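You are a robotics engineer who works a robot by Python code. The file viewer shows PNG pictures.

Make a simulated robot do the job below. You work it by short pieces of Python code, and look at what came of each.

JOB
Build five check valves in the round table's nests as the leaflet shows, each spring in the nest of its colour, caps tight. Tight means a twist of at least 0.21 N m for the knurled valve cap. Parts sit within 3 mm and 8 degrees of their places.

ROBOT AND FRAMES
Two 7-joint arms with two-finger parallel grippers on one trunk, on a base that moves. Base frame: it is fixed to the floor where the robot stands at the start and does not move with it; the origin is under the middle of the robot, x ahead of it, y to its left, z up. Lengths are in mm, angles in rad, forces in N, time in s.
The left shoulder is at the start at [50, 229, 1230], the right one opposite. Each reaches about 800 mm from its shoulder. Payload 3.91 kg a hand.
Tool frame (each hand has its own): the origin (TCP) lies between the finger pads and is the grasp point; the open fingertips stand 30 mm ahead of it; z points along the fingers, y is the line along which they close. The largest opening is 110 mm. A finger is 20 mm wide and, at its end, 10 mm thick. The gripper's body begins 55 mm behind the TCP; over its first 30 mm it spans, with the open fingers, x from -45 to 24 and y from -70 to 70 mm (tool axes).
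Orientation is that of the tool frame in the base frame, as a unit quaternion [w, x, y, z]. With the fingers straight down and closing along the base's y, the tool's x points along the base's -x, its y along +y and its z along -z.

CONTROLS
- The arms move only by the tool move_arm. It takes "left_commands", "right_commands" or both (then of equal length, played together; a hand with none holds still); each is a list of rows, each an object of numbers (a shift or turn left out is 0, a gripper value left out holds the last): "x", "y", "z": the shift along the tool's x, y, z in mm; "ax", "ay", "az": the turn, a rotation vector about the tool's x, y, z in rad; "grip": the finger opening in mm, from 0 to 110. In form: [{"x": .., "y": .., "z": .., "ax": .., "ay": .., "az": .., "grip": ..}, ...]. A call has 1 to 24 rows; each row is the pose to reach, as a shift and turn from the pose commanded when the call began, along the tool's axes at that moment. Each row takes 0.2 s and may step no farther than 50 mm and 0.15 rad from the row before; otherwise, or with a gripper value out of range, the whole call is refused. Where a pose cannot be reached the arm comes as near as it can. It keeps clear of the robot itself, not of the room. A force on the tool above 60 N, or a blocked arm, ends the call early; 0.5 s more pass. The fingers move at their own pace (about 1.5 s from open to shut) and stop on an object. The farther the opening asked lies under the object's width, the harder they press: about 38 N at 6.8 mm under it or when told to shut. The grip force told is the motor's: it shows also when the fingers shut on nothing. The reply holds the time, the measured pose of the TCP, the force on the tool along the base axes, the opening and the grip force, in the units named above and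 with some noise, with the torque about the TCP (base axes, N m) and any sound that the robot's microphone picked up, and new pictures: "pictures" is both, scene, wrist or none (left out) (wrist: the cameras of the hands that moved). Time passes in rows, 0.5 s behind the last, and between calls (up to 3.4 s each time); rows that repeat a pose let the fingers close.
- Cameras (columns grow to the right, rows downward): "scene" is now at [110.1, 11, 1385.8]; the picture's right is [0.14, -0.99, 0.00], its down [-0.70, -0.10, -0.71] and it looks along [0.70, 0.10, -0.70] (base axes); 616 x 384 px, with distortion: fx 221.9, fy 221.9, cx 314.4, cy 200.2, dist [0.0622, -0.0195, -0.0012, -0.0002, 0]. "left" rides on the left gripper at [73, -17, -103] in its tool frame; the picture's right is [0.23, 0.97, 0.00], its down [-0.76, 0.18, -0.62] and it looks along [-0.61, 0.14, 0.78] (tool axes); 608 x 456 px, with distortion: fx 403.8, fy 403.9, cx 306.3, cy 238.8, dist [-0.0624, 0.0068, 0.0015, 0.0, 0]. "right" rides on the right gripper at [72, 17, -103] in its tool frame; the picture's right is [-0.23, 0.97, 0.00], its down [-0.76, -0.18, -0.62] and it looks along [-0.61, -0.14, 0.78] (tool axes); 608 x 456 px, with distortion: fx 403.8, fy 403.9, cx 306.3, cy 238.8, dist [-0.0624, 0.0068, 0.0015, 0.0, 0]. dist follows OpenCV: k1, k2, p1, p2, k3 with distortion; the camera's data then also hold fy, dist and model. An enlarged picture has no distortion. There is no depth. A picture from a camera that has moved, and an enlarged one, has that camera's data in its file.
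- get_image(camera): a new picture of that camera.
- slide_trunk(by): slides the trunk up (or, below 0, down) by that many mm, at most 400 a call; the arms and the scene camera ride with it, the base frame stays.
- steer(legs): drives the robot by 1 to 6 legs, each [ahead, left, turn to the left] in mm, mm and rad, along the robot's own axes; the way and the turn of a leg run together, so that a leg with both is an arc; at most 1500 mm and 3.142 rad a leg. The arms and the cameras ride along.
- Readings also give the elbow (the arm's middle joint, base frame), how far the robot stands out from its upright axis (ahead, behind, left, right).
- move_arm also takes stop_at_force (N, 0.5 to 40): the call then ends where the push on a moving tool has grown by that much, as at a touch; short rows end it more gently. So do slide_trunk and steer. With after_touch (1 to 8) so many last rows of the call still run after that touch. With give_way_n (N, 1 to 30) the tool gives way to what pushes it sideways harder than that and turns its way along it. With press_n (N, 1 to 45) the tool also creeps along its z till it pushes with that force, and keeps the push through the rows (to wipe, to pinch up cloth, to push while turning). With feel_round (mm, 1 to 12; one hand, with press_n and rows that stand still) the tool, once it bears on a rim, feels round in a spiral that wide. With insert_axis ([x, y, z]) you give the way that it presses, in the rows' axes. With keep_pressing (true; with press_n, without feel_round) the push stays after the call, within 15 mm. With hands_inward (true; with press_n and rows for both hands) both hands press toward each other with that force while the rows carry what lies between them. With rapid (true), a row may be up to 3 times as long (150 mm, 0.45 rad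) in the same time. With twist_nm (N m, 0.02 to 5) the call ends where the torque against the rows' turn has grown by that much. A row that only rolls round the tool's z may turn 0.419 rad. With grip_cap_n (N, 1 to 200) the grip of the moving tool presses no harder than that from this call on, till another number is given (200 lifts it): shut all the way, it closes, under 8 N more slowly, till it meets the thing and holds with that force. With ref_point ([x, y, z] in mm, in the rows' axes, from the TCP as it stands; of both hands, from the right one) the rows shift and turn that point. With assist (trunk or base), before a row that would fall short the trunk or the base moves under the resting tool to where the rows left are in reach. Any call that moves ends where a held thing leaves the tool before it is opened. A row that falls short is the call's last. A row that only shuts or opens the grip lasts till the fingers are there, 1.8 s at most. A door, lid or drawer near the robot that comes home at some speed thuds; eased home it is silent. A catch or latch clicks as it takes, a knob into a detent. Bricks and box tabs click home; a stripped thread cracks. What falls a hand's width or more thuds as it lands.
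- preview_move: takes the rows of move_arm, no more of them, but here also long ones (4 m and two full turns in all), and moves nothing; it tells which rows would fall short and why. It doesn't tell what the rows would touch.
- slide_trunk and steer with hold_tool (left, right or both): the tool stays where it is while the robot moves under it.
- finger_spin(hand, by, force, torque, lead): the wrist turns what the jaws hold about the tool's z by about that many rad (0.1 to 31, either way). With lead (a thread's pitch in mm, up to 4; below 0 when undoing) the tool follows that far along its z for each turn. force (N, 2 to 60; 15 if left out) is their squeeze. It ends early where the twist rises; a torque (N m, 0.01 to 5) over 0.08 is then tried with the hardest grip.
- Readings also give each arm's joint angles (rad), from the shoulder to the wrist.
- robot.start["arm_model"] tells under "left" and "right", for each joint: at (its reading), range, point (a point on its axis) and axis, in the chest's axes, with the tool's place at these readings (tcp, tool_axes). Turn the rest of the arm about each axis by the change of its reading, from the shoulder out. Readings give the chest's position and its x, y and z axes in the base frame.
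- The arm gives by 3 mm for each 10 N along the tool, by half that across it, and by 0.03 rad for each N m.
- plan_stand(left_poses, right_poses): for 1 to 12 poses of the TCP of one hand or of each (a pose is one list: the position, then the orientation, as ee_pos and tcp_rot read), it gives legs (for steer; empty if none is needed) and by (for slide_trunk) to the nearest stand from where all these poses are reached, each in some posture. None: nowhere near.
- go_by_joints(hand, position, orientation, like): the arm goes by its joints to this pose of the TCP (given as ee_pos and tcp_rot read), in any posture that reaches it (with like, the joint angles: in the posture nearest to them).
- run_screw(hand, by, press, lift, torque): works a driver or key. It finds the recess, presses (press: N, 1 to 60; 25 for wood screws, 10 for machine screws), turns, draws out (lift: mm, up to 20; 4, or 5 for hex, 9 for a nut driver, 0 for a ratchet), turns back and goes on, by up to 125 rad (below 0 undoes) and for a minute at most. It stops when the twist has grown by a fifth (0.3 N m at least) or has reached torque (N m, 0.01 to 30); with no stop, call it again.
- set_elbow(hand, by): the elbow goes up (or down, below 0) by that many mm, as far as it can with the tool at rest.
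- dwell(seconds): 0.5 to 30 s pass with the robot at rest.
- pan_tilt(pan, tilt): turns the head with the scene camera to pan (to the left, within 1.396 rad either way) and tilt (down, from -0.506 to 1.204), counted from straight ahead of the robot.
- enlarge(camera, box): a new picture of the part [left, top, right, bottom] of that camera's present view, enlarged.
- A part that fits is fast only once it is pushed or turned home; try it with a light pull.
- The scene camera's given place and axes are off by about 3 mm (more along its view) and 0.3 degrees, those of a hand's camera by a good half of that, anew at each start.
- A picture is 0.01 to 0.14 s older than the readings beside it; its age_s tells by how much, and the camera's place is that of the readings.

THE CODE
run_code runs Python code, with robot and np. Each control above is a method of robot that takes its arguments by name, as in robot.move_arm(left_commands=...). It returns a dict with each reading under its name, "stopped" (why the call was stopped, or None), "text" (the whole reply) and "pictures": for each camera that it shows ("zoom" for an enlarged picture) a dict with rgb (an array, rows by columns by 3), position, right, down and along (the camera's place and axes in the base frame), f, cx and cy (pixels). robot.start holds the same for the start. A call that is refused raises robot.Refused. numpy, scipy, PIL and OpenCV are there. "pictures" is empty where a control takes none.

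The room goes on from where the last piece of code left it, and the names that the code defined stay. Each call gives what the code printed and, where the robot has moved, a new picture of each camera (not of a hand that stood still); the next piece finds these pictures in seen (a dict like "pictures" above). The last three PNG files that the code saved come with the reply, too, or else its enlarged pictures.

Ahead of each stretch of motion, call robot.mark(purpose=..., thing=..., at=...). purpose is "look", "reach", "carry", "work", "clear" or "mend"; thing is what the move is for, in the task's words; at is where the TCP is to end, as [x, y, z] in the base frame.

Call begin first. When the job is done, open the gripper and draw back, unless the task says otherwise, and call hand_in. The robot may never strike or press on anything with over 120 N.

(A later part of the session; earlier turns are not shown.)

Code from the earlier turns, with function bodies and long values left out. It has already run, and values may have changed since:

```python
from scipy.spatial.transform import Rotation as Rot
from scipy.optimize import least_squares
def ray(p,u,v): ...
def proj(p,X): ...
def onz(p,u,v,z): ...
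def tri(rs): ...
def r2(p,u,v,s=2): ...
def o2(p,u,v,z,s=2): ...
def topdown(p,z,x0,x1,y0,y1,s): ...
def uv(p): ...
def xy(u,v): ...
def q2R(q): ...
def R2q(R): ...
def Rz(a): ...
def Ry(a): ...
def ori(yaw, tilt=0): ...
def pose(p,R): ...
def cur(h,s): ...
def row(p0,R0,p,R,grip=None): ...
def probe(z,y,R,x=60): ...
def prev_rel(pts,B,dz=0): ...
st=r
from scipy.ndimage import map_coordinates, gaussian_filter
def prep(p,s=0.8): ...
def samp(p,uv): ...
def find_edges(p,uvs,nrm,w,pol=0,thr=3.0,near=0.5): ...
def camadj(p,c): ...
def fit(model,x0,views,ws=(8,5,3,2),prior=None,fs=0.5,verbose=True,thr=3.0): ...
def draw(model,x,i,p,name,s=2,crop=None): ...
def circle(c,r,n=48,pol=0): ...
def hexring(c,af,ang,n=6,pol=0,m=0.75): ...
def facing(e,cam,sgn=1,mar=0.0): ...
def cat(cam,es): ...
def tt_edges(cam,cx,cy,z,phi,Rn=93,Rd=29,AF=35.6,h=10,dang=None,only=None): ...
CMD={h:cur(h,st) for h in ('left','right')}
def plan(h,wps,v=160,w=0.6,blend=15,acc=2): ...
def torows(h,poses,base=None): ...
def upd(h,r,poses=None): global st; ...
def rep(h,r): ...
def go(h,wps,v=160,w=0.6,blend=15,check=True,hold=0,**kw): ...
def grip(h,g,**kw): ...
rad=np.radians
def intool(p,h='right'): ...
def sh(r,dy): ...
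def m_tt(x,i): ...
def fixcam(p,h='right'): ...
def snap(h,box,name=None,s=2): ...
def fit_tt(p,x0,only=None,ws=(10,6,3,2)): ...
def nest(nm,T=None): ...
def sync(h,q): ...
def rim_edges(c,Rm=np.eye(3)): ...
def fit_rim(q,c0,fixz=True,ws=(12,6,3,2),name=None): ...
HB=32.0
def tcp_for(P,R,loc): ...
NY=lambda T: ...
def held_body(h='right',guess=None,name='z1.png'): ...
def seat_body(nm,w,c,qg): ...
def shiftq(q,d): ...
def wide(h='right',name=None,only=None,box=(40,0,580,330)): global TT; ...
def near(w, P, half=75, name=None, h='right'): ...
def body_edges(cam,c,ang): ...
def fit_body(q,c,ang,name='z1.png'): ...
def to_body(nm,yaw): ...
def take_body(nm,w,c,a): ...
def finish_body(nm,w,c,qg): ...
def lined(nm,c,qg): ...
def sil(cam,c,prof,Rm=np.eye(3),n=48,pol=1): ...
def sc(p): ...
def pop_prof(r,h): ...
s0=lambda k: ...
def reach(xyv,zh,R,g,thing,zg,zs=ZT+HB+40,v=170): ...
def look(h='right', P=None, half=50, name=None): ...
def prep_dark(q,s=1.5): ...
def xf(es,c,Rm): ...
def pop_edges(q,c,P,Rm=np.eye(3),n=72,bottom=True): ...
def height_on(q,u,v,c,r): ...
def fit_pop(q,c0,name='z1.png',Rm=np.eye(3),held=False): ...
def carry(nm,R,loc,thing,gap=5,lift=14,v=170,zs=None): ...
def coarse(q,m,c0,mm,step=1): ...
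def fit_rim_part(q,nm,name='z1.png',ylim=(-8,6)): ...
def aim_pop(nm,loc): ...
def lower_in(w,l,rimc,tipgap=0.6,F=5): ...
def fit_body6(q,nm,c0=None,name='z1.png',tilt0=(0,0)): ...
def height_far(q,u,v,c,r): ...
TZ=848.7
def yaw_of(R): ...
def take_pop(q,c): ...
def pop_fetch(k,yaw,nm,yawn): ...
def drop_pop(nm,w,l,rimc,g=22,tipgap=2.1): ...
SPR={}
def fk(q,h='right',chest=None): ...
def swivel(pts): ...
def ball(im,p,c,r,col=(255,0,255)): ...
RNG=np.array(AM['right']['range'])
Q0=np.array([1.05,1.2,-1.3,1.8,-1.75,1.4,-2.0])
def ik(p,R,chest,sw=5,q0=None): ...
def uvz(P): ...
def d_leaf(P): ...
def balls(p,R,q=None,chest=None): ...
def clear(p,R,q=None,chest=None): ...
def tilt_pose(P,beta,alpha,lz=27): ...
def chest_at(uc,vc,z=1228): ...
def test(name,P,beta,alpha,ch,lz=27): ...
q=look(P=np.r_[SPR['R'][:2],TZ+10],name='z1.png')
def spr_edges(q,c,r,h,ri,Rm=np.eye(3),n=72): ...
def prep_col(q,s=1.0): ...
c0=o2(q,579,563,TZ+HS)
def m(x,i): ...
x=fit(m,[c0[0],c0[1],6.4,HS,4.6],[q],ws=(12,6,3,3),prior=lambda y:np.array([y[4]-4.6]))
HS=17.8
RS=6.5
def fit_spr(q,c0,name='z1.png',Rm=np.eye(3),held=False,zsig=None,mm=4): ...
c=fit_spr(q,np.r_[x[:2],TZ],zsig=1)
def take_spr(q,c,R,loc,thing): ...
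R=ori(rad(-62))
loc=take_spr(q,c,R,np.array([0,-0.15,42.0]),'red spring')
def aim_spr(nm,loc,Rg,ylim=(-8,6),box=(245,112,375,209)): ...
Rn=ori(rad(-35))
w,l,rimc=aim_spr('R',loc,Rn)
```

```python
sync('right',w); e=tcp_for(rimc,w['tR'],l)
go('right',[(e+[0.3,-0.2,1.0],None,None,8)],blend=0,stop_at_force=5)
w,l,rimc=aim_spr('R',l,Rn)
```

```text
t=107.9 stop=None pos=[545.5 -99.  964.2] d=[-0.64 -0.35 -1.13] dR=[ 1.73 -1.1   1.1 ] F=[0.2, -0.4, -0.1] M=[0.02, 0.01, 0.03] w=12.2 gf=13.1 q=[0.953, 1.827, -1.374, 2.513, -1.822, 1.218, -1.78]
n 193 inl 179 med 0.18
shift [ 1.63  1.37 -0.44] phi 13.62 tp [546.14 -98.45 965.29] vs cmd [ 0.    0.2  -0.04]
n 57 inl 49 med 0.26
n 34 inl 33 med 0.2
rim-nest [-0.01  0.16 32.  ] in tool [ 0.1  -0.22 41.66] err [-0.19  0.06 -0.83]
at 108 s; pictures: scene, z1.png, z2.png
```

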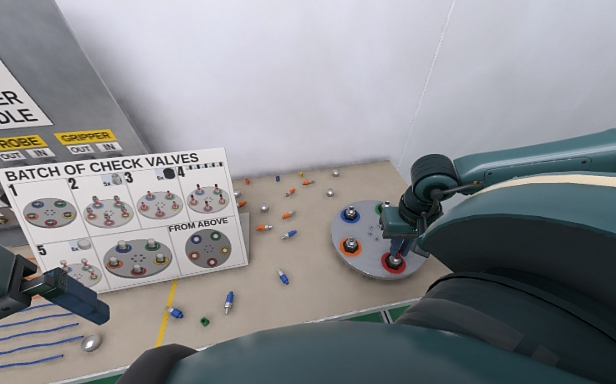

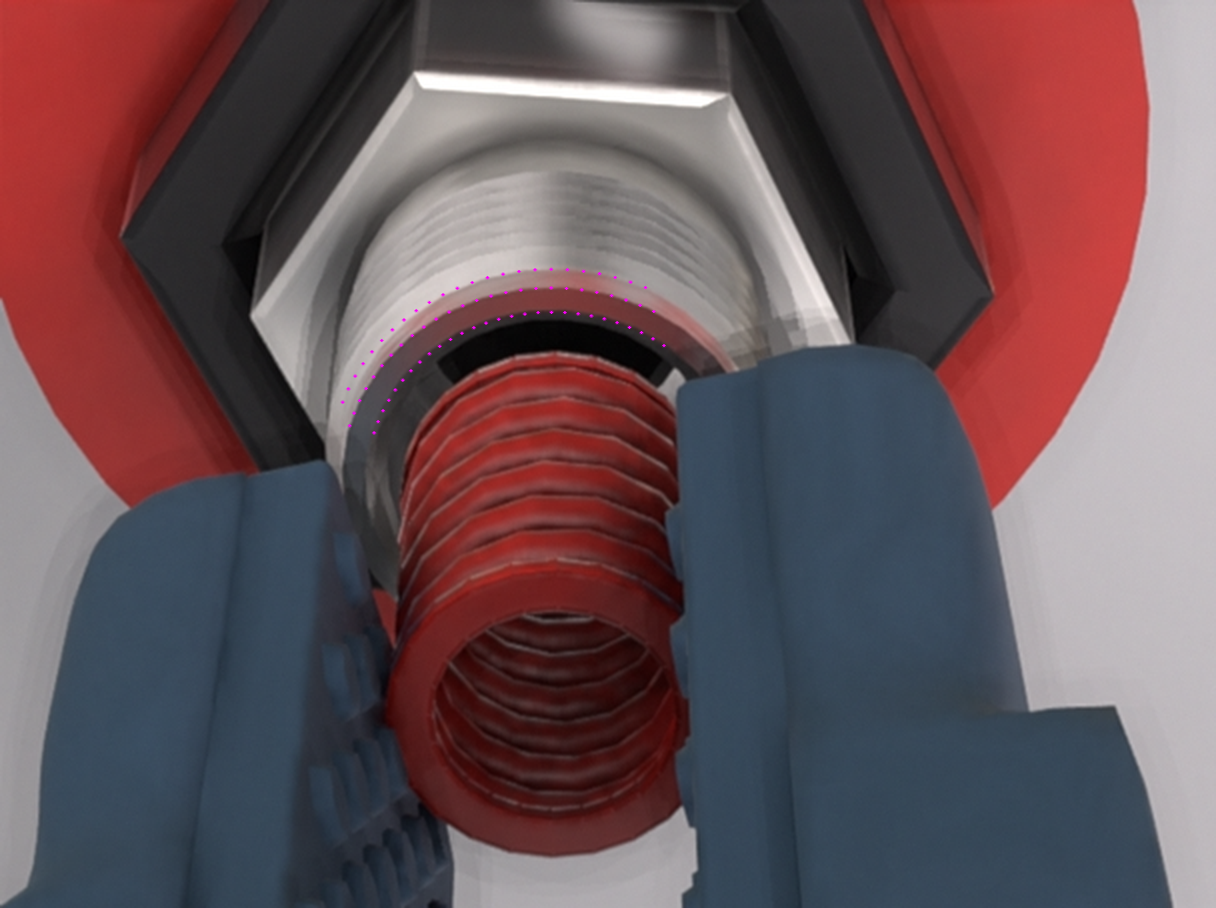

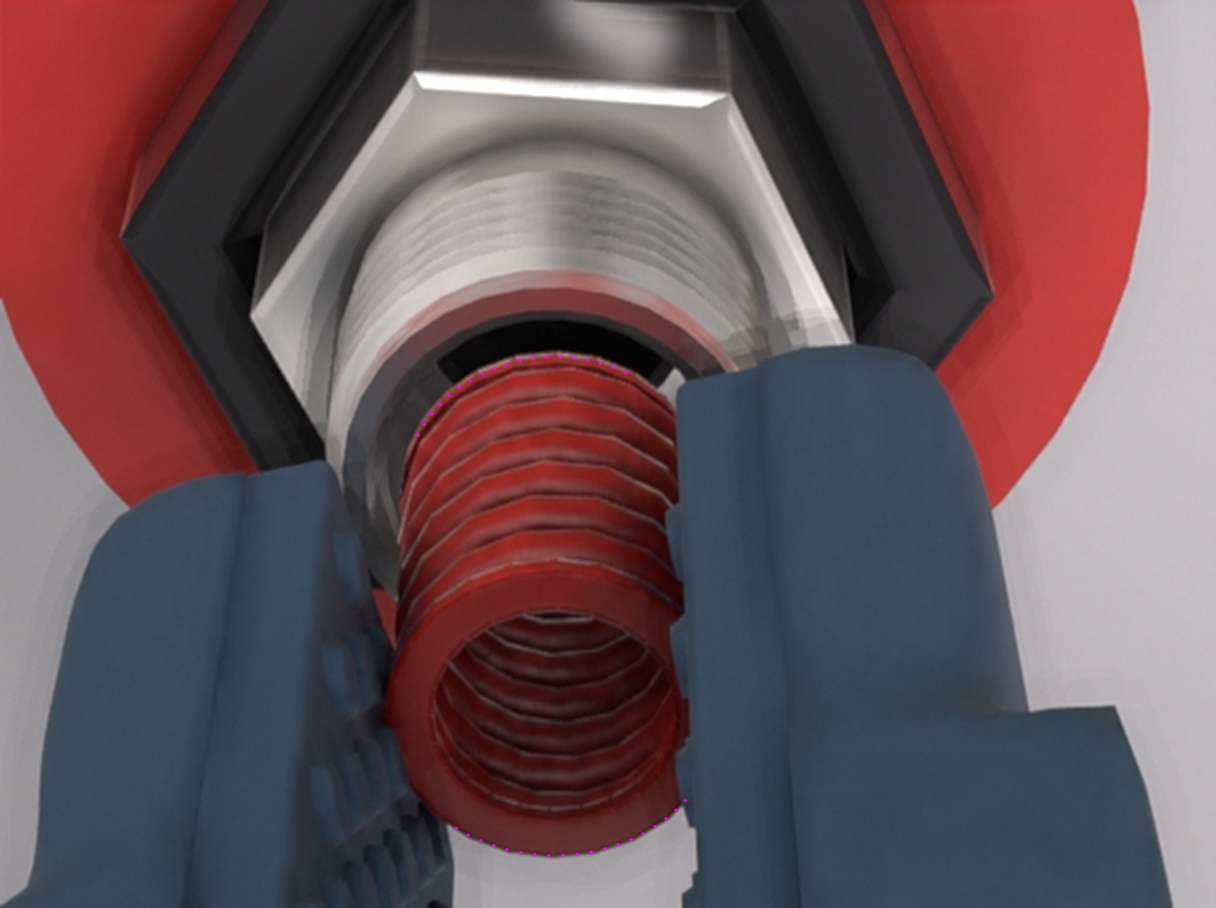

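```python
def drop_spr(nm,w,l,rimc,depth=8,g=22,first=True):
    sync('right',w); e=tcp_for(rimc,w['tR'],l)
    wp=([(e+[0,0,1.3],None,None,8)] if first else [])+[(e-[0,0,depth],None,None,12)]
    r=go('right',wp,blend=0,stop_at_force=5)
    w=wide(); q=near(w,nest(nm)+[0,0,30],65); rimc=fit_rim_part(q,nm,'z2.png',ylim=(-7,5)); err=rimc-(w['tp']+w['tR']@l); print('err',err)
    assert not r['stopped'] and np.hypot(*err[:2])<1.2 and err[2]>depth-1.8
    sync('right',w)
    robot.mark(purpose='clear',thing='spring in its body',at=list(CMD['right'][0])); grip('right',g)
    w=wide(); q=near(w,nest(nm)+[0,0,26],60,'z1.png'); sync('right',w); return q
q=drop_spr('R',w,l,rimc,first=False)
```

```text
t=109.3 stop=None pos=[545.9 -98.8 957. ] d=[-0.05 -0.41  0.54] dR=[ 1.99 -0.65  1.35] F=[-0.1, 0.2, -0.2] M=[-0.03, 0.03, 0.02] w=12.2 gf=13.5 q=[0.934, 1.813, -1.395, 2.503, -1.855, 1.196, -1.768]
n 196 inl 183 med 0.19
shift [0.44 0.68 0.24] phi 13.53 tp [545.73 -98.34 956.4 ] vs cmd [-0.21  0.05 -0.06]
n 54 inl 49 med 0.42
err [ 0.02 -0.01  8.06]
t=109.9 stop=None pos=[545.9 -98.8 956.9] d=[ 0.17 -0.46  0.5 ] dR=[0.72 1.46 1.94] F=[-0.3, 0.0, -0.2] M=[0.0, 0.04, -0.02] w=22.3 gf=0.1 q=[0.934, 1.813, -1.395, 2.503, -1.855, 1.196, -1.768]
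n 194 inl 177 med 0.18
shift [0.49 0.64 0.29] phi 13.52 tp [545.77 -98.37 956.34] vs cmd [ 0.03 -0.03 -0.06]
at 110 s; pictures: scene, right, z2.png, z1.png
```

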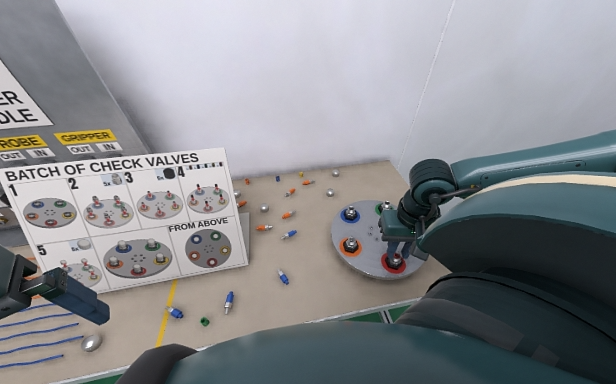

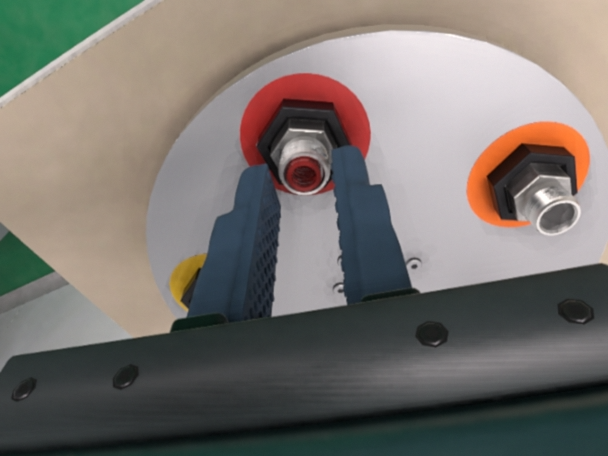

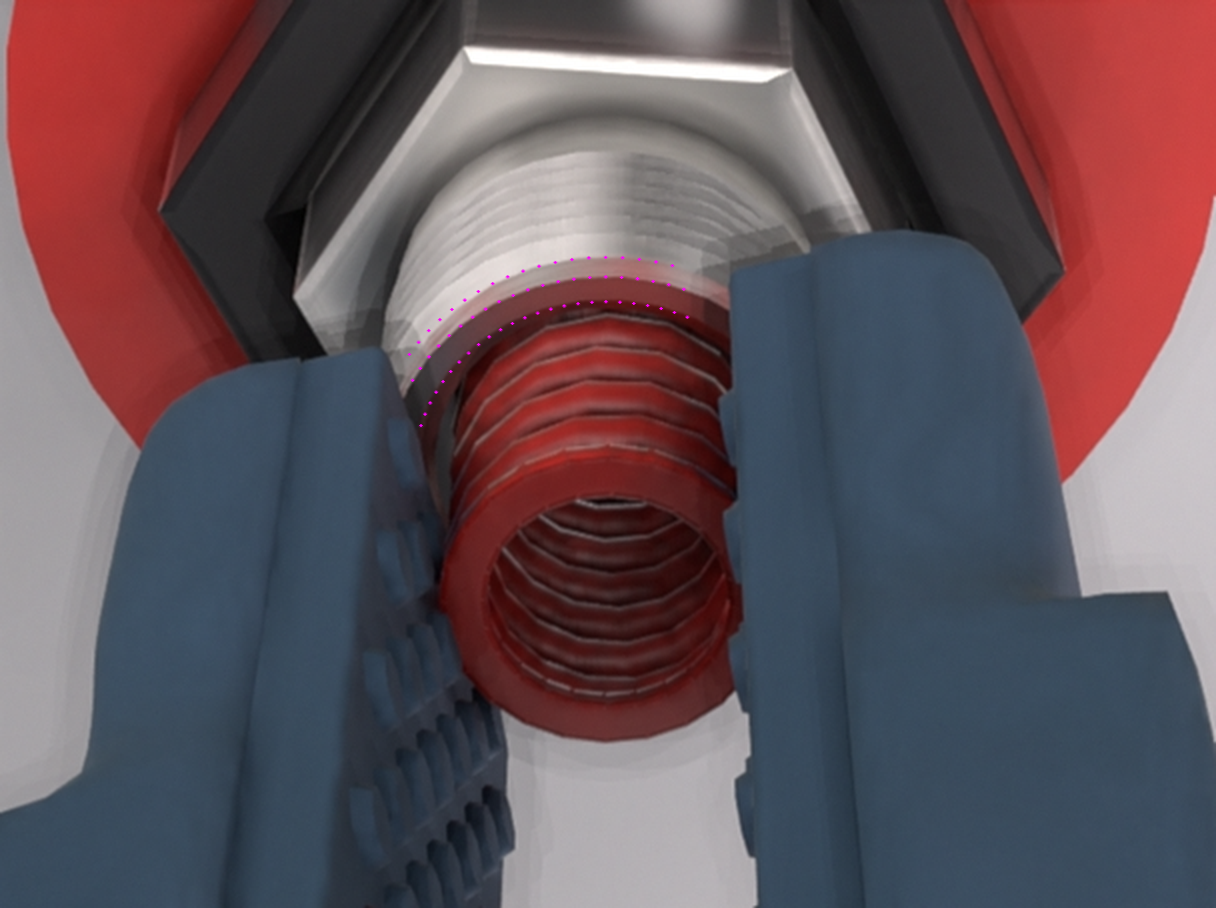

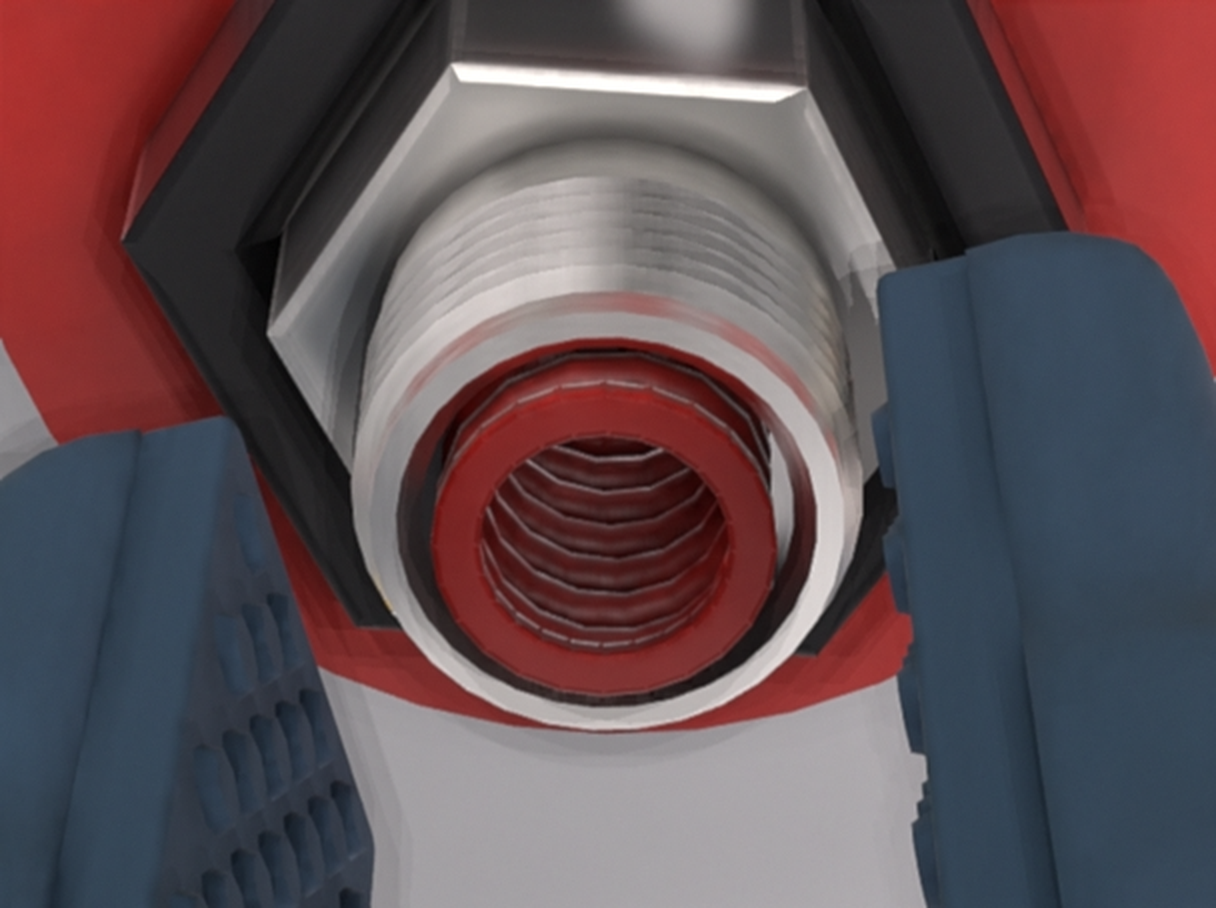

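```python
CMD['left']=cur('left',st)
pr=plan('right',[(CMD['right'][0]+[4,0,10],None,None,50),(np.array([600,-25,985.]),ori(rad(-15)))],v=75,blend=5)
pl=plan('left',[(np.array([560,685,1134.]),ori(rad(25)))],v=170)
n=max(len(pr),len(pl)); pr+=[pr[-1]]*(n-len(pr)); pl+=[pl[-1]]*(n-len(pl))
t=robot.preview_move(right_commands=torows('right',pr),left_commands=torows('left',pl))['text']; print(n,t)
assert 'every row' in t
robot.mark(purpose='reach',thing='green spring (left hand makes room)',at=[686,320,891])
r=robot.move_arm(right_commands=torows('right',pr),left_commands=torows('left',pl)); upd('right',r,pr); CMD['left']=cur('left',r); rep('right',r); print(r['left_ee_pos'],r['left_joint angles'])
B=xy(-228,578); b0=np.array(r['robot x, y, heading']); print(B,b0)
r=robot.steer(legs=[[float(B[0]-b0[0]),float(B[1]-b0[1]),0.0]]); upd('right',r); CMD['left']=cur('left',r); print(r['text'])
```

```text
9 every row is in reach
t=112.2 stop=None pos=[600.2 -25.5 986.3] d=[ 0.2 -0.5  1.3] dR=[-3.96  0.52  1.19] F=[0.0, -0.6, 0.3] M=[-0.01, 0.0, 0.0] w=22.3 gf=0.1 q=[1.016, 1.424, -1.232, 2.468, -1.787, 1.503, -1.843]
[559.3, 685.1, 1132.1] [1.777, 1.878, -1.363, 2.297, -1.337, 1.911, -2.253]
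[407.38 345.29] [326.2 261.3   0. ]
t: 114.0
left_ee_pos: [639.9, 767.9, 1133.3]
left_tcp_rot: [0.0, -0.216, 0.976, -0.001]
left_ft_force: [-0.5, 0.7, 0.0]
left_wrist_torque: [-0.02, -0.02, 0.0]
left_grip_width: 110.3
left_gripper_force: 0.0
left_joint angles: [1.778, 1.876, -1.361, 2.299, -1.337, 1.913, -2.25]
left_elbow: [379.1, 874.2, 1217.4]
right_ee_pos: [678.5, 57.6, 985.6]
right_tcp_rot: [0.001, 0.13, 0.991, 0.002]
right_ft_force: [0.2, 0.5, -0.1]
right_wrist_torque: [-0.04, 0.01, 0.0]
right_grip_width: 22.3
right_gripper_force: 0.0
right_joint angles: [1.014, 1.429, -1.232, 2.471, -1.785, 1.494, -1.845]
right_elbow: [511.5, -189.7, 1201.2]
trunk travel left (down, up): [-449.0, 54.0]
robot x, y, heading: [401.4, 346.0, 0.003]
stands out: [323.0, 295.0, 591.0, 596.0]
chest position: [402.4, 344.4, 1229.6]
chest axes: [[1.0, 0.0009, 0.0002], [-0.0009, 1.0, 0.0002], [-0.0002, -0.0002, 1.0]]
head pan, tilt: [-0.599, 0.78]
at 114 s; pictures: scene, right, left
```

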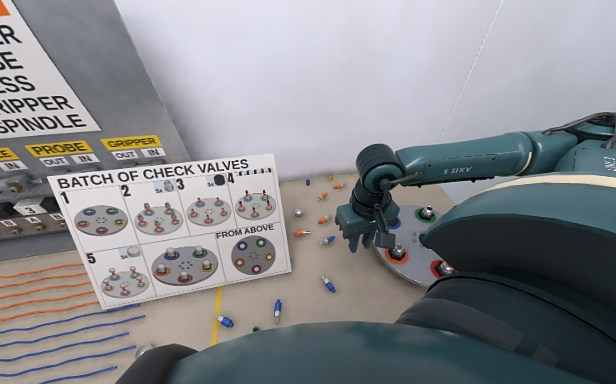

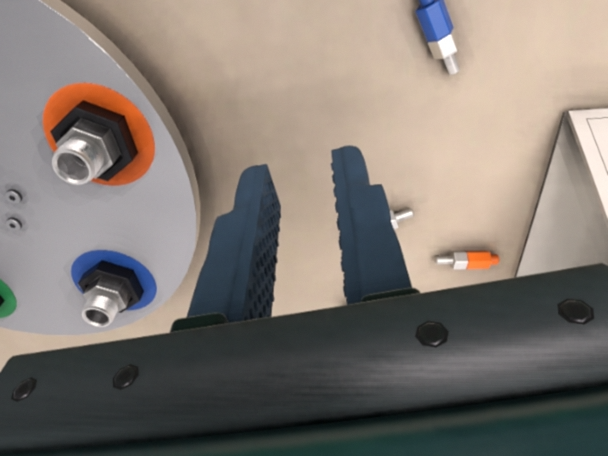

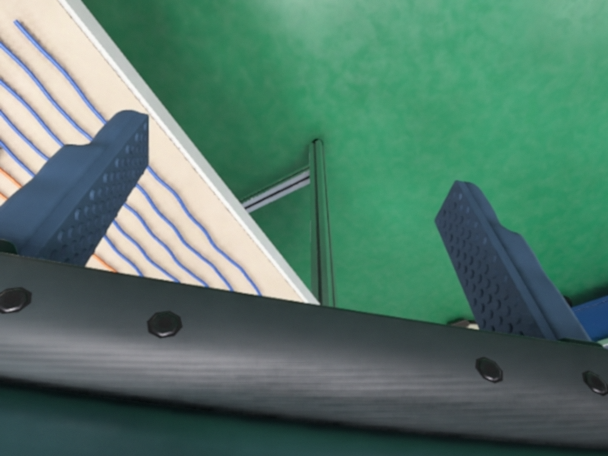

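```python
def audit(poses,sw=None):
    q=np.array(st['right_joint angles']); ch=np.array(st['chest position']); s0_=swivel(fk(q)[0]) if sw is None else sw; W=[];Lf=[];Qs=[];E=[]
    for p,R,g in poses:
        q,e=ik(p,R,ch,sw=s0_,q0=q); w_,l_=clear(p,R,q,ch); W.append(w_);Lf.append(l_);Qs.append(q);E.append(e)
    Qs=np.array(Qs); print(f'audit n={len(poses)} sw={s0_:.0f} wall={min(W):.0f} leaf={min(Lf):.0f}@{int(np.argmin(Lf))} ikerr={max(E):.1f} J4 {Qs[:,3].min():.2f}..{Qs[:,3].max():.2f} J7 {Qs[:,6].min():.2f}..{Qs[:,6].max():.2f} end',Qs[-1])
    return min(W),min(Lf)
def safe_go(wps,v=180,w=0.6,blend=25,minw=10,minl=25,**kw):
    a,b=audit(plan('right',wps,v,w,blend)); assert a>minw and b>minl
    return go('right',wps,v=v,w=w,blend=blend,**kw)
w=wide(); sync('right',w)
t=np.r_[SPR['G'][:2],TZ+HS+12+31]; Rg=ori(rad(10))
robot.mark(purpose='reach',thing='green spring',at=[t[0],t[1],TZ+42])
safe_go([(np.array([665,210,955.]),ori(rad(0))),(t+[0,0,14],Rg),(t,None,None,70)])
q=look(P=np.r_[SPR['G'][:2],TZ+10]); c=fit_spr(q,np.r_[SPR['G'][:2],TZ],zsig=1); print(c)
```

```text
n 143 inl 140 med 0.14
shift [-0.61 -0.03 -0.54] phi 13.59 tp [678.51  58.97 985.72] vs cmd [0.01 1.37 0.12]
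audit n=10 sw=0 wall=280 leaf=93@9 ikerr=0.0 J4 2.11..2.50 J7 -1.79..-1.43 end [ 1.36  0.33 -1.85  2.11 -1.92  1.38 -1.48]
t=116.4 stop=None pos=[685.4 318.9 909. ] d=[-0.26 -1.37 -0.5 ] dR=[-0.17  1.99 -0.28] F=[-0.1, 0.0, -0.5] M=[-0.03, 0.0, -0.01] w=22.3 gf=0.3 q=[0.995, 0.372, -1.508, 2.108, -2.11, 1.707, -1.634]
n 70 inl 64 med 0.33
[688.87 321.53 847.59]
at 116 s; pictures: scene, right, z1.png
```

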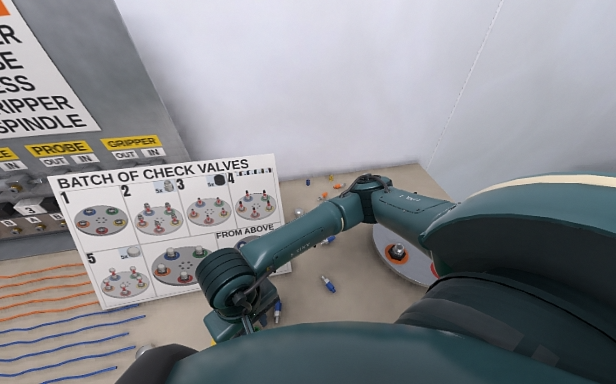

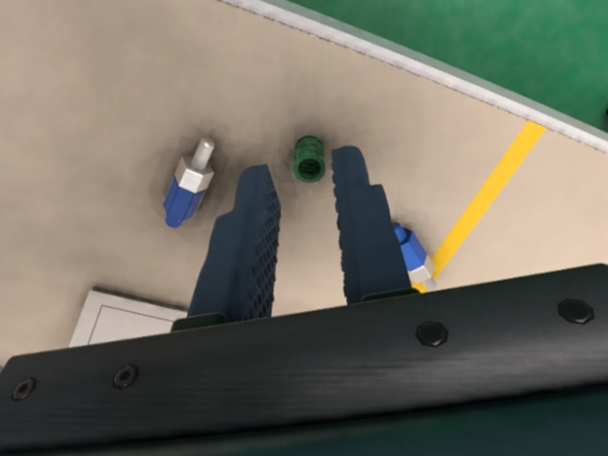

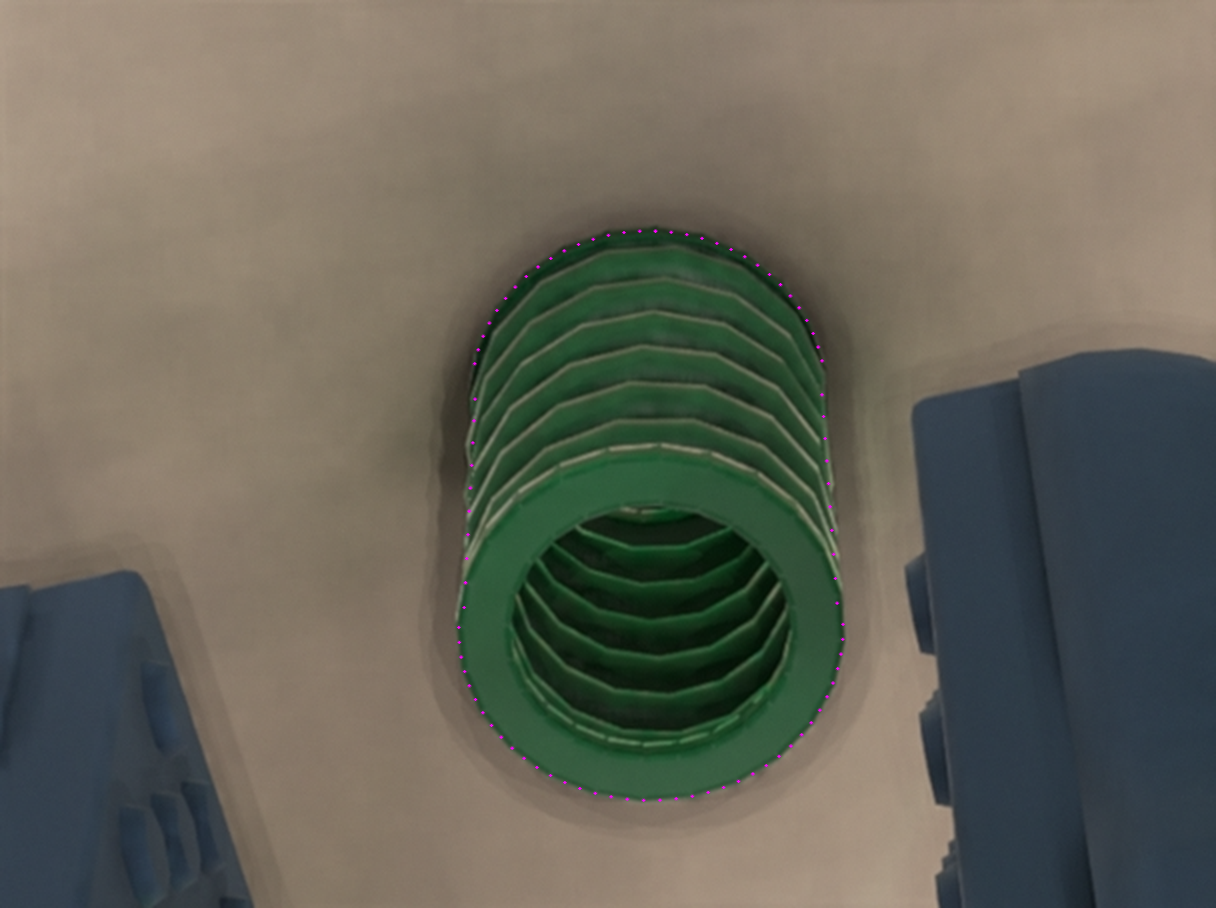

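```python
print('swivel',swivel(fk(st['right_joint angles'])[0]))
c=fit_spr(q,np.r_[c[:2],848.3],zsig=0.05); print(c)
loc=take_spr(q,c,Rg,np.array([0,-0.15,42.0]),'green spring')
Rn=ori(rad(-38)); hov=tcp_for(nest('G')+[0,0,HB+4],Rn,loc); p=CMD['right'][0]
robot.mark(purpose='carry',thing='green spring into the green nest',at=list(hov-[0,0,12]))
safe_go([(p+[0,0,30],None,None,90),(np.array([700,110,972.]),ori(rad(-8))),(np.array([700,-30,980.]),ori(rad(-22))),(np.r_[hov[:2],980],Rn),(hov,None,None,50)],v=200)
w,l,rimc=aim_spr('G',loc,Rn)
```

```text
swivel -22.94407203350672
n 69 inl 54 med 0.48
[688.48 321.54 848.28]
t=117.7 stop=None pos=[689.7 322.8 890.3] d=[1.25 1.11 0.02] dR=[ 1.82  2.17 -0.28] F=[0.3, -0.1, 0.1] M=[0.02, -0.05, 0.0] w=22.3 gf=0.0 q=[0.974, 0.368, -1.538, 2.065, -2.147, 1.663, -1.656]
t=118.5 stop=None pos=[689.9 322.6 890.1] d=[ 1.45  0.91 -0.18] dR=[ 1.82  2.17 -0.28] F=[0.2, 0.8, 0.1] M=[-0.02, 0.0, -0.02] w=12.1 gf=12.9 q=[0.974, 0.37, -1.538, 2.065, -2.149, 1.663, -1.656]
n 31 inl 31 med 0.32
in tool [ 0.12 -0.21 42.44]
audit n=18 sw=-23 wall=233 leaf=81@4 ikerr=0.0 J4 1.82..2.41 J7 -2.59..-1.63 end [-0.59  1.06  0.76  1.82 -1.95  1.77 -2.59]
t=122.5 stop=None pos=[ 679.9 -213.5  967.5] d=[ 0.5  -1.08 -1.74] dR=[4.43 0.59 1.39] F=[0.7, -0.2, -0.2] M=[-0.04, -0.03, -0.03] w=12.1 gf=11.8 q=[0.953, 1.848, -1.337, 1.82, -1.494, 1.18, -2.503]
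n 130 inl 127 med 0.11
shift [ 0.92  1.46 -0.4 ] phi 13.71 tp [ 680.19 -213.21  967.98] vs cmd [ 0.79 -0.79 -1.26]
n 58 inl 45 med 0.69
n 36 inl 35 med 0.16
rim-nest [-0.25  0.05 32.  ] in tool [ 0.09 -0.24 42.68] err [-0.91  0.88 -2.51]
at 122 s; pictures: scene, right, z1.png, z2.png
```

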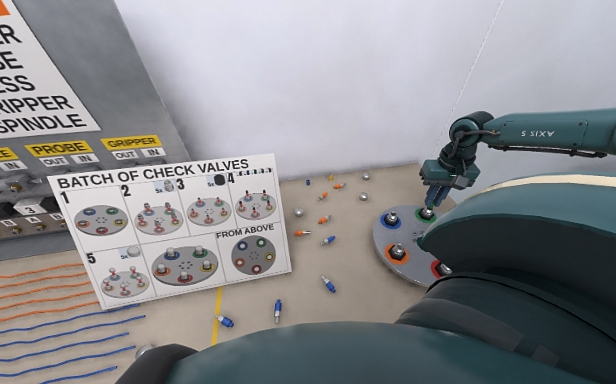

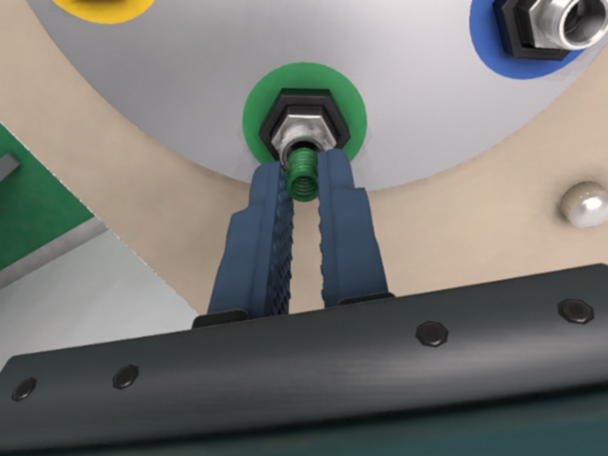

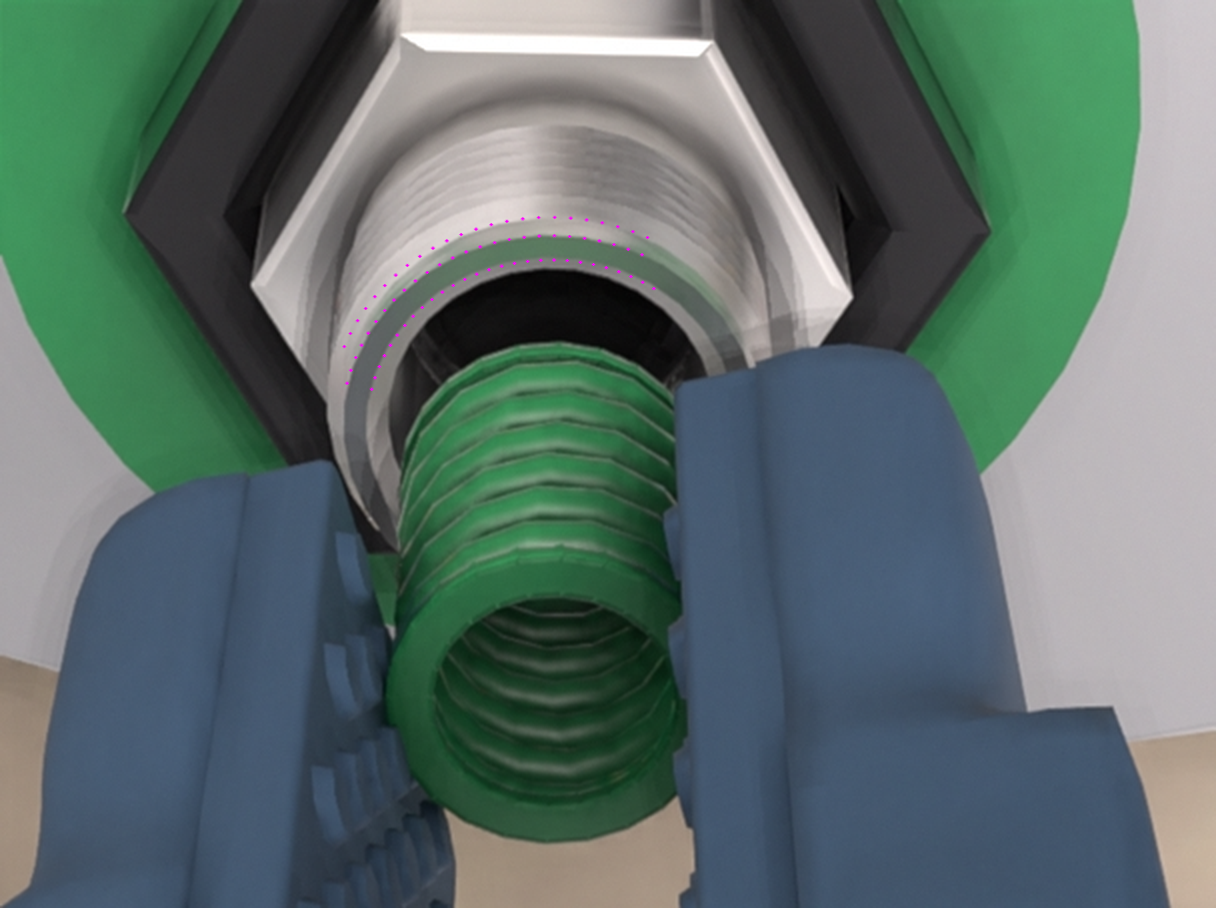

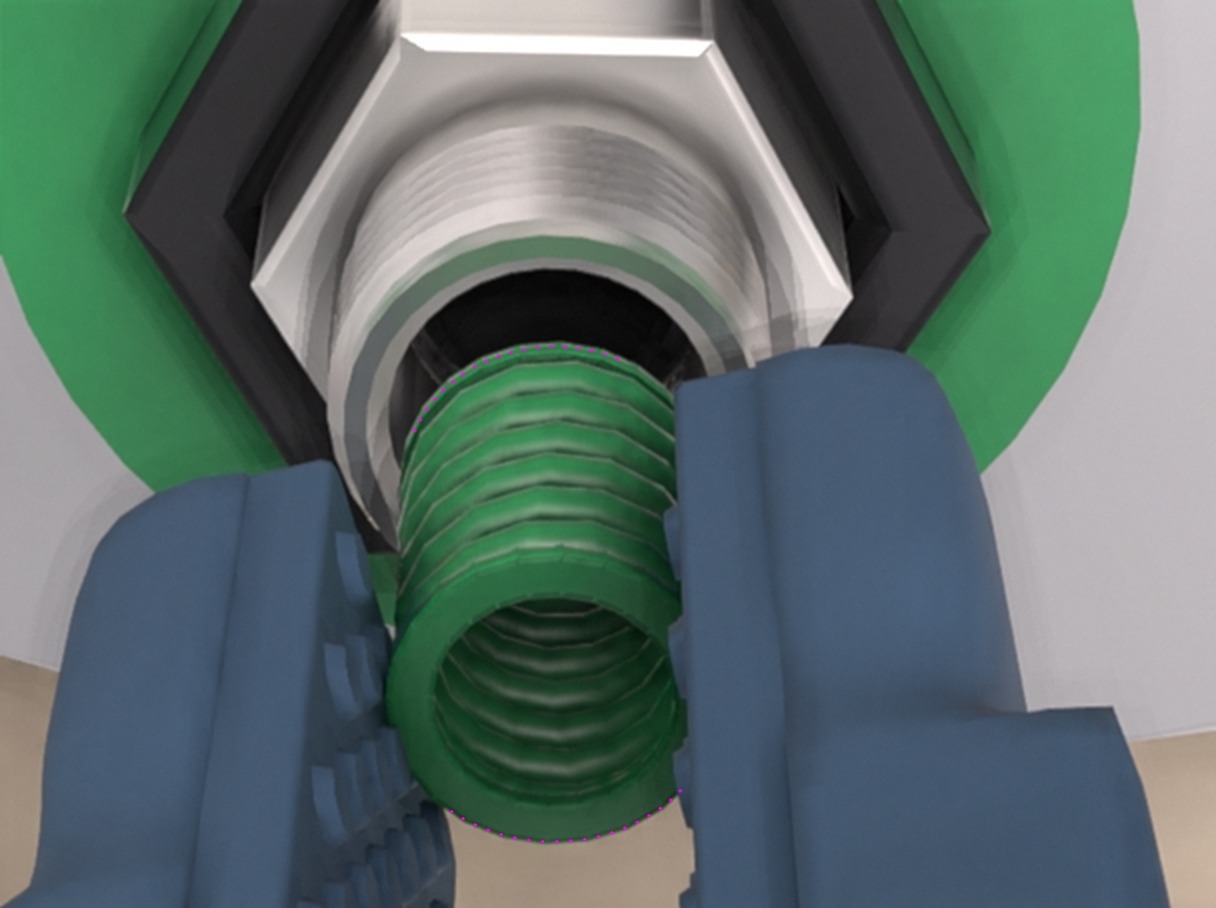

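```python
q=drop_spr('G',w,l,rimc,depth=8.5)
def ik(p,R,chest,sw=None,q0=None,q1=1.0):
    q0=Q0 if q0 is None else q0
    def f(q):
        pts,axs,tp,tR=fk(q,chest=chest); return np.r_[tp-p,200*Rot.from_matrix(tR@R.T).as_rotvec(),(q[0]-q1)*3 if sw is None else (swivel(pts)-sw)*0.3]
    s=least_squares(f,q0,max_nfev=40); q=s.x.copy(); q[6]=(q[6]+np.pi)%(2*np.pi)-np.pi
    return q,np.linalg.norm(s.fun[:6])
def audit(poses,q1s=(0.9,1.25)):
    ch=np.array(st['chest position']); res=[]
    for q1 in q1s:
        q=np.array(st['right_joint angles']); W=[];Lf=[];Qs=[];E=[]
        for p,R,g in poses:
            q,e=ik(p,R,ch,q0=q,q1=q1); w_,l_=clear(p,R,q,ch); W.append(w_);Lf.append(l_);Qs.append(q);E.append(e)
        Qs=np.array(Qs); print(f'audit n={len(poses)} wall={min(W):.0f} leaf={min(Lf):.0f}@{int(np.argmin(Lf))} ikerr={max(E):.1f} J4 {Qs[:,3].min():.2f}..{Qs[:,3].max():.2f} J5 {Qs[:,4].min():.2f} J6 {Qs[:,5].min():.2f}..{Qs[:,5].max():.2f} J7 {Qs[:,6].min():.2f}..{Qs[:,6].max():.2f} end',Qs[-1],round(swivel(fk(q)[0])))
        res.append((min(W),min(Lf)))
    return np.min(res,0)
ch=np.array(st['chest position'])
def test(name,P,beta,alpha,ch=ch,lz=27):
    p,R=tilt_pose(P,beta,alpha,lz); q0=Q0.copy(); q0[6]=-2.3-rad(beta); q,e=ik(p,R,ch,q0=q0); w_,l_=clear(p,R,q,ch)
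    bad=((q<RNG[:,0])|(q>RNG[:,1])).nonzero()[0]+1
    print(f'{name:6s} b={beta:4d} a={alpha:3d} err={e:5.1f} q={q} wall={w_:4.0f} leaf={l_:4.0f}',bad if len(bad) else '')
g=lambda k:np.r_[SPR[k][:2],TZ+15]
for b,a in [(0,25),(5,28),(10,30),(15,35)]: test('sprO',g('O'),b,a)
test('sprB',g('B'),0,25);test('sprY',g('Y'),0,25)
for k in 'YBO':
    for b in (0,-30,-60,-90,-120): test('nest'+k,nest(k)+[0,0,HB+25],b,25)
```

```text
t=124.5 stop=None pos=[ 680.1 -211.4  957.8] d=[0.82 0.93 0.82] dR=[-0.72  0.18 -0.57] F=[0.9, -0.2, -0.2] M=[0.02, -0.01, 0.01] w=12.1 gf=12.2 q=[0.939, 1.838, -1.356, 1.822, -1.506, 1.147, -2.492]
n 120 inl 118 med 0.12
shift [0.95 0.54 0.83] phi 13.58 tp [ 679.57 -211.4   956.56] vs cmd [ 0.29  0.93 -0.42]
n 35 inl 18 med 0.99
err [ 0.31 -0.51  8.92]
t=125.1 stop=None pos=[ 680.  -211.5  957.8] d=[ 0.43 -0.1   1.24] dR=[ 0.08 -2.07  1.24] F=[0.6, 0.0, 0.6] M=[-0.01, 0.01, -0.01] w=21.9 gf=0.1 q=[0.939, 1.838, -1.358, 1.822, -1.506, 1.145, -2.492]
n 130 inl 125 med 0.14
shift [1.01 0.48 0.84] phi 13.57 tp [ 679.42 -211.47  956.57] vs cmd [-0.15 -0.07  0.01]
sprO   b=   0 a= 25 err=  0.0 q=[ 1.    0.39 -0.91  0.91 -2.54  1.23 -2.34] wall=  24 leaf=  32 
sprO   b=   5 a= 28 err=  0.0 q=[ 1.    0.45 -1.01  0.99 -2.49  1.15 -2.35] wall=  22 leaf=  38 
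sprO   b=  10 a= 30 err=  0.0 q=[ 1.    0.5  -1.06  1.05 -2.45  1.08 -2.39] wall=  19 leaf=  45 
sprO   b=  15 a= 35 err=  0.0 q=[ 1.    0.58 -1.16  1.13 -2.44  0.96 -2.37] wall=  17 leaf=  50 
sprB   b=   0 a= 25 err=  0.0 q=[ 1.    0.74 -1.12  1.15 -2.28  1.13 -2.32] wall=  28 leaf= 103 
sprY   b=   0 a= 25 err=  0.0 q=[ 1.    0.92 -1.18  1.16 -2.13  1.01 -2.45] wall=  23 leaf= 174 
nestY  b=   0 a= 25 err=  0.0 q=[ 1.    2.4  -1.77  2.25 -1.8   0.43 -2.77] wall= 389 leaf= 383 
nestY  b= -30 a= 25 err=  0.0 q=[ 1.    2.34 -1.73  2.36 -2.26  0.71 -1.79] wall= 359 leaf= 367 
nestY  b= -60 a= 25 err=  0.0 q=[ 1.    2.19 -1.63  2.37 -2.23  1.07 -1.21] wall= 335 leaf= 326 
nestY  b= -90 a= 25 err=  0.0 q=[ 1.    2.04 -1.53  2.27 -2.04  1.34 -0.78] wall= 329 leaf= 291 
nestY  b=-120 a= 25 err=  0.0 q=[ 1.    1.93 -1.46  2.11 -1.81  1.5  -0.41] wall= 292 leaf= 299 
nestB  b=   0 a= 25 err=  0.0 q=[ 1.    1.9  -1.46  2.32 -2.18  0.89 -2.04] wall= 285 leaf= 227 
nestB  b= -30 a= 25 err=  0.0 q=[ 1.    1.74 -1.4   2.34 -2.24  1.26 -1.43] wall= 255 leaf= 206 
nestB  b= -60 a= 25 err=  0.0 q=[ 1.    1.56 -1.32  2.24 -2.14  1.57 -0.96] wall= 232 leaf= 159 
nestB  b= -90 a= 25 err=  0.0 q=[ 1.    1.43 -1.25  2.07 -1.98  1.77 -0.54] wall= 226 leaf= 133 
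nestB  b=-120 a= 25 err=  0.0 q=[ 1.    1.37 -1.2   1.89 -1.8   1.86 -0.15] wall= 189 leaf= 159 
nestO  b=   0 a= 25 err=  0.0 q=[ 1.    2.04 -1.67  2.68 -2.52  0.94 -1.75] wall= 388 leaf= 220 [4]
nestO  b= -30 a= 25 err=  0.0 q=[ 1.    1.79 -1.58  2.69 -2.46  1.39 -1.14] wall= 358 leaf= 206 [4]
nestO  b= -60 a= 25 err=  0.0 q=[ 1.    1.58 -1.46  2.59 -2.22  1.68 -0.63] wall= 335 leaf= 184 [4]
nestO  b= -90 a= 25 err=  0.0 q=[ 1.    1.48 -1.36  2.44 -1.97  1.81 -0.2 ] wall= 329 leaf= 134 
nestO  b=-120 a= 25 err=  0.0 q=[ 1.    1.47 -1.31  2.29 -1.74  1.81  0.18] wall= 292 leaf= 127
at 125 s; pictures: scene, right, z2.png, z1.png
```

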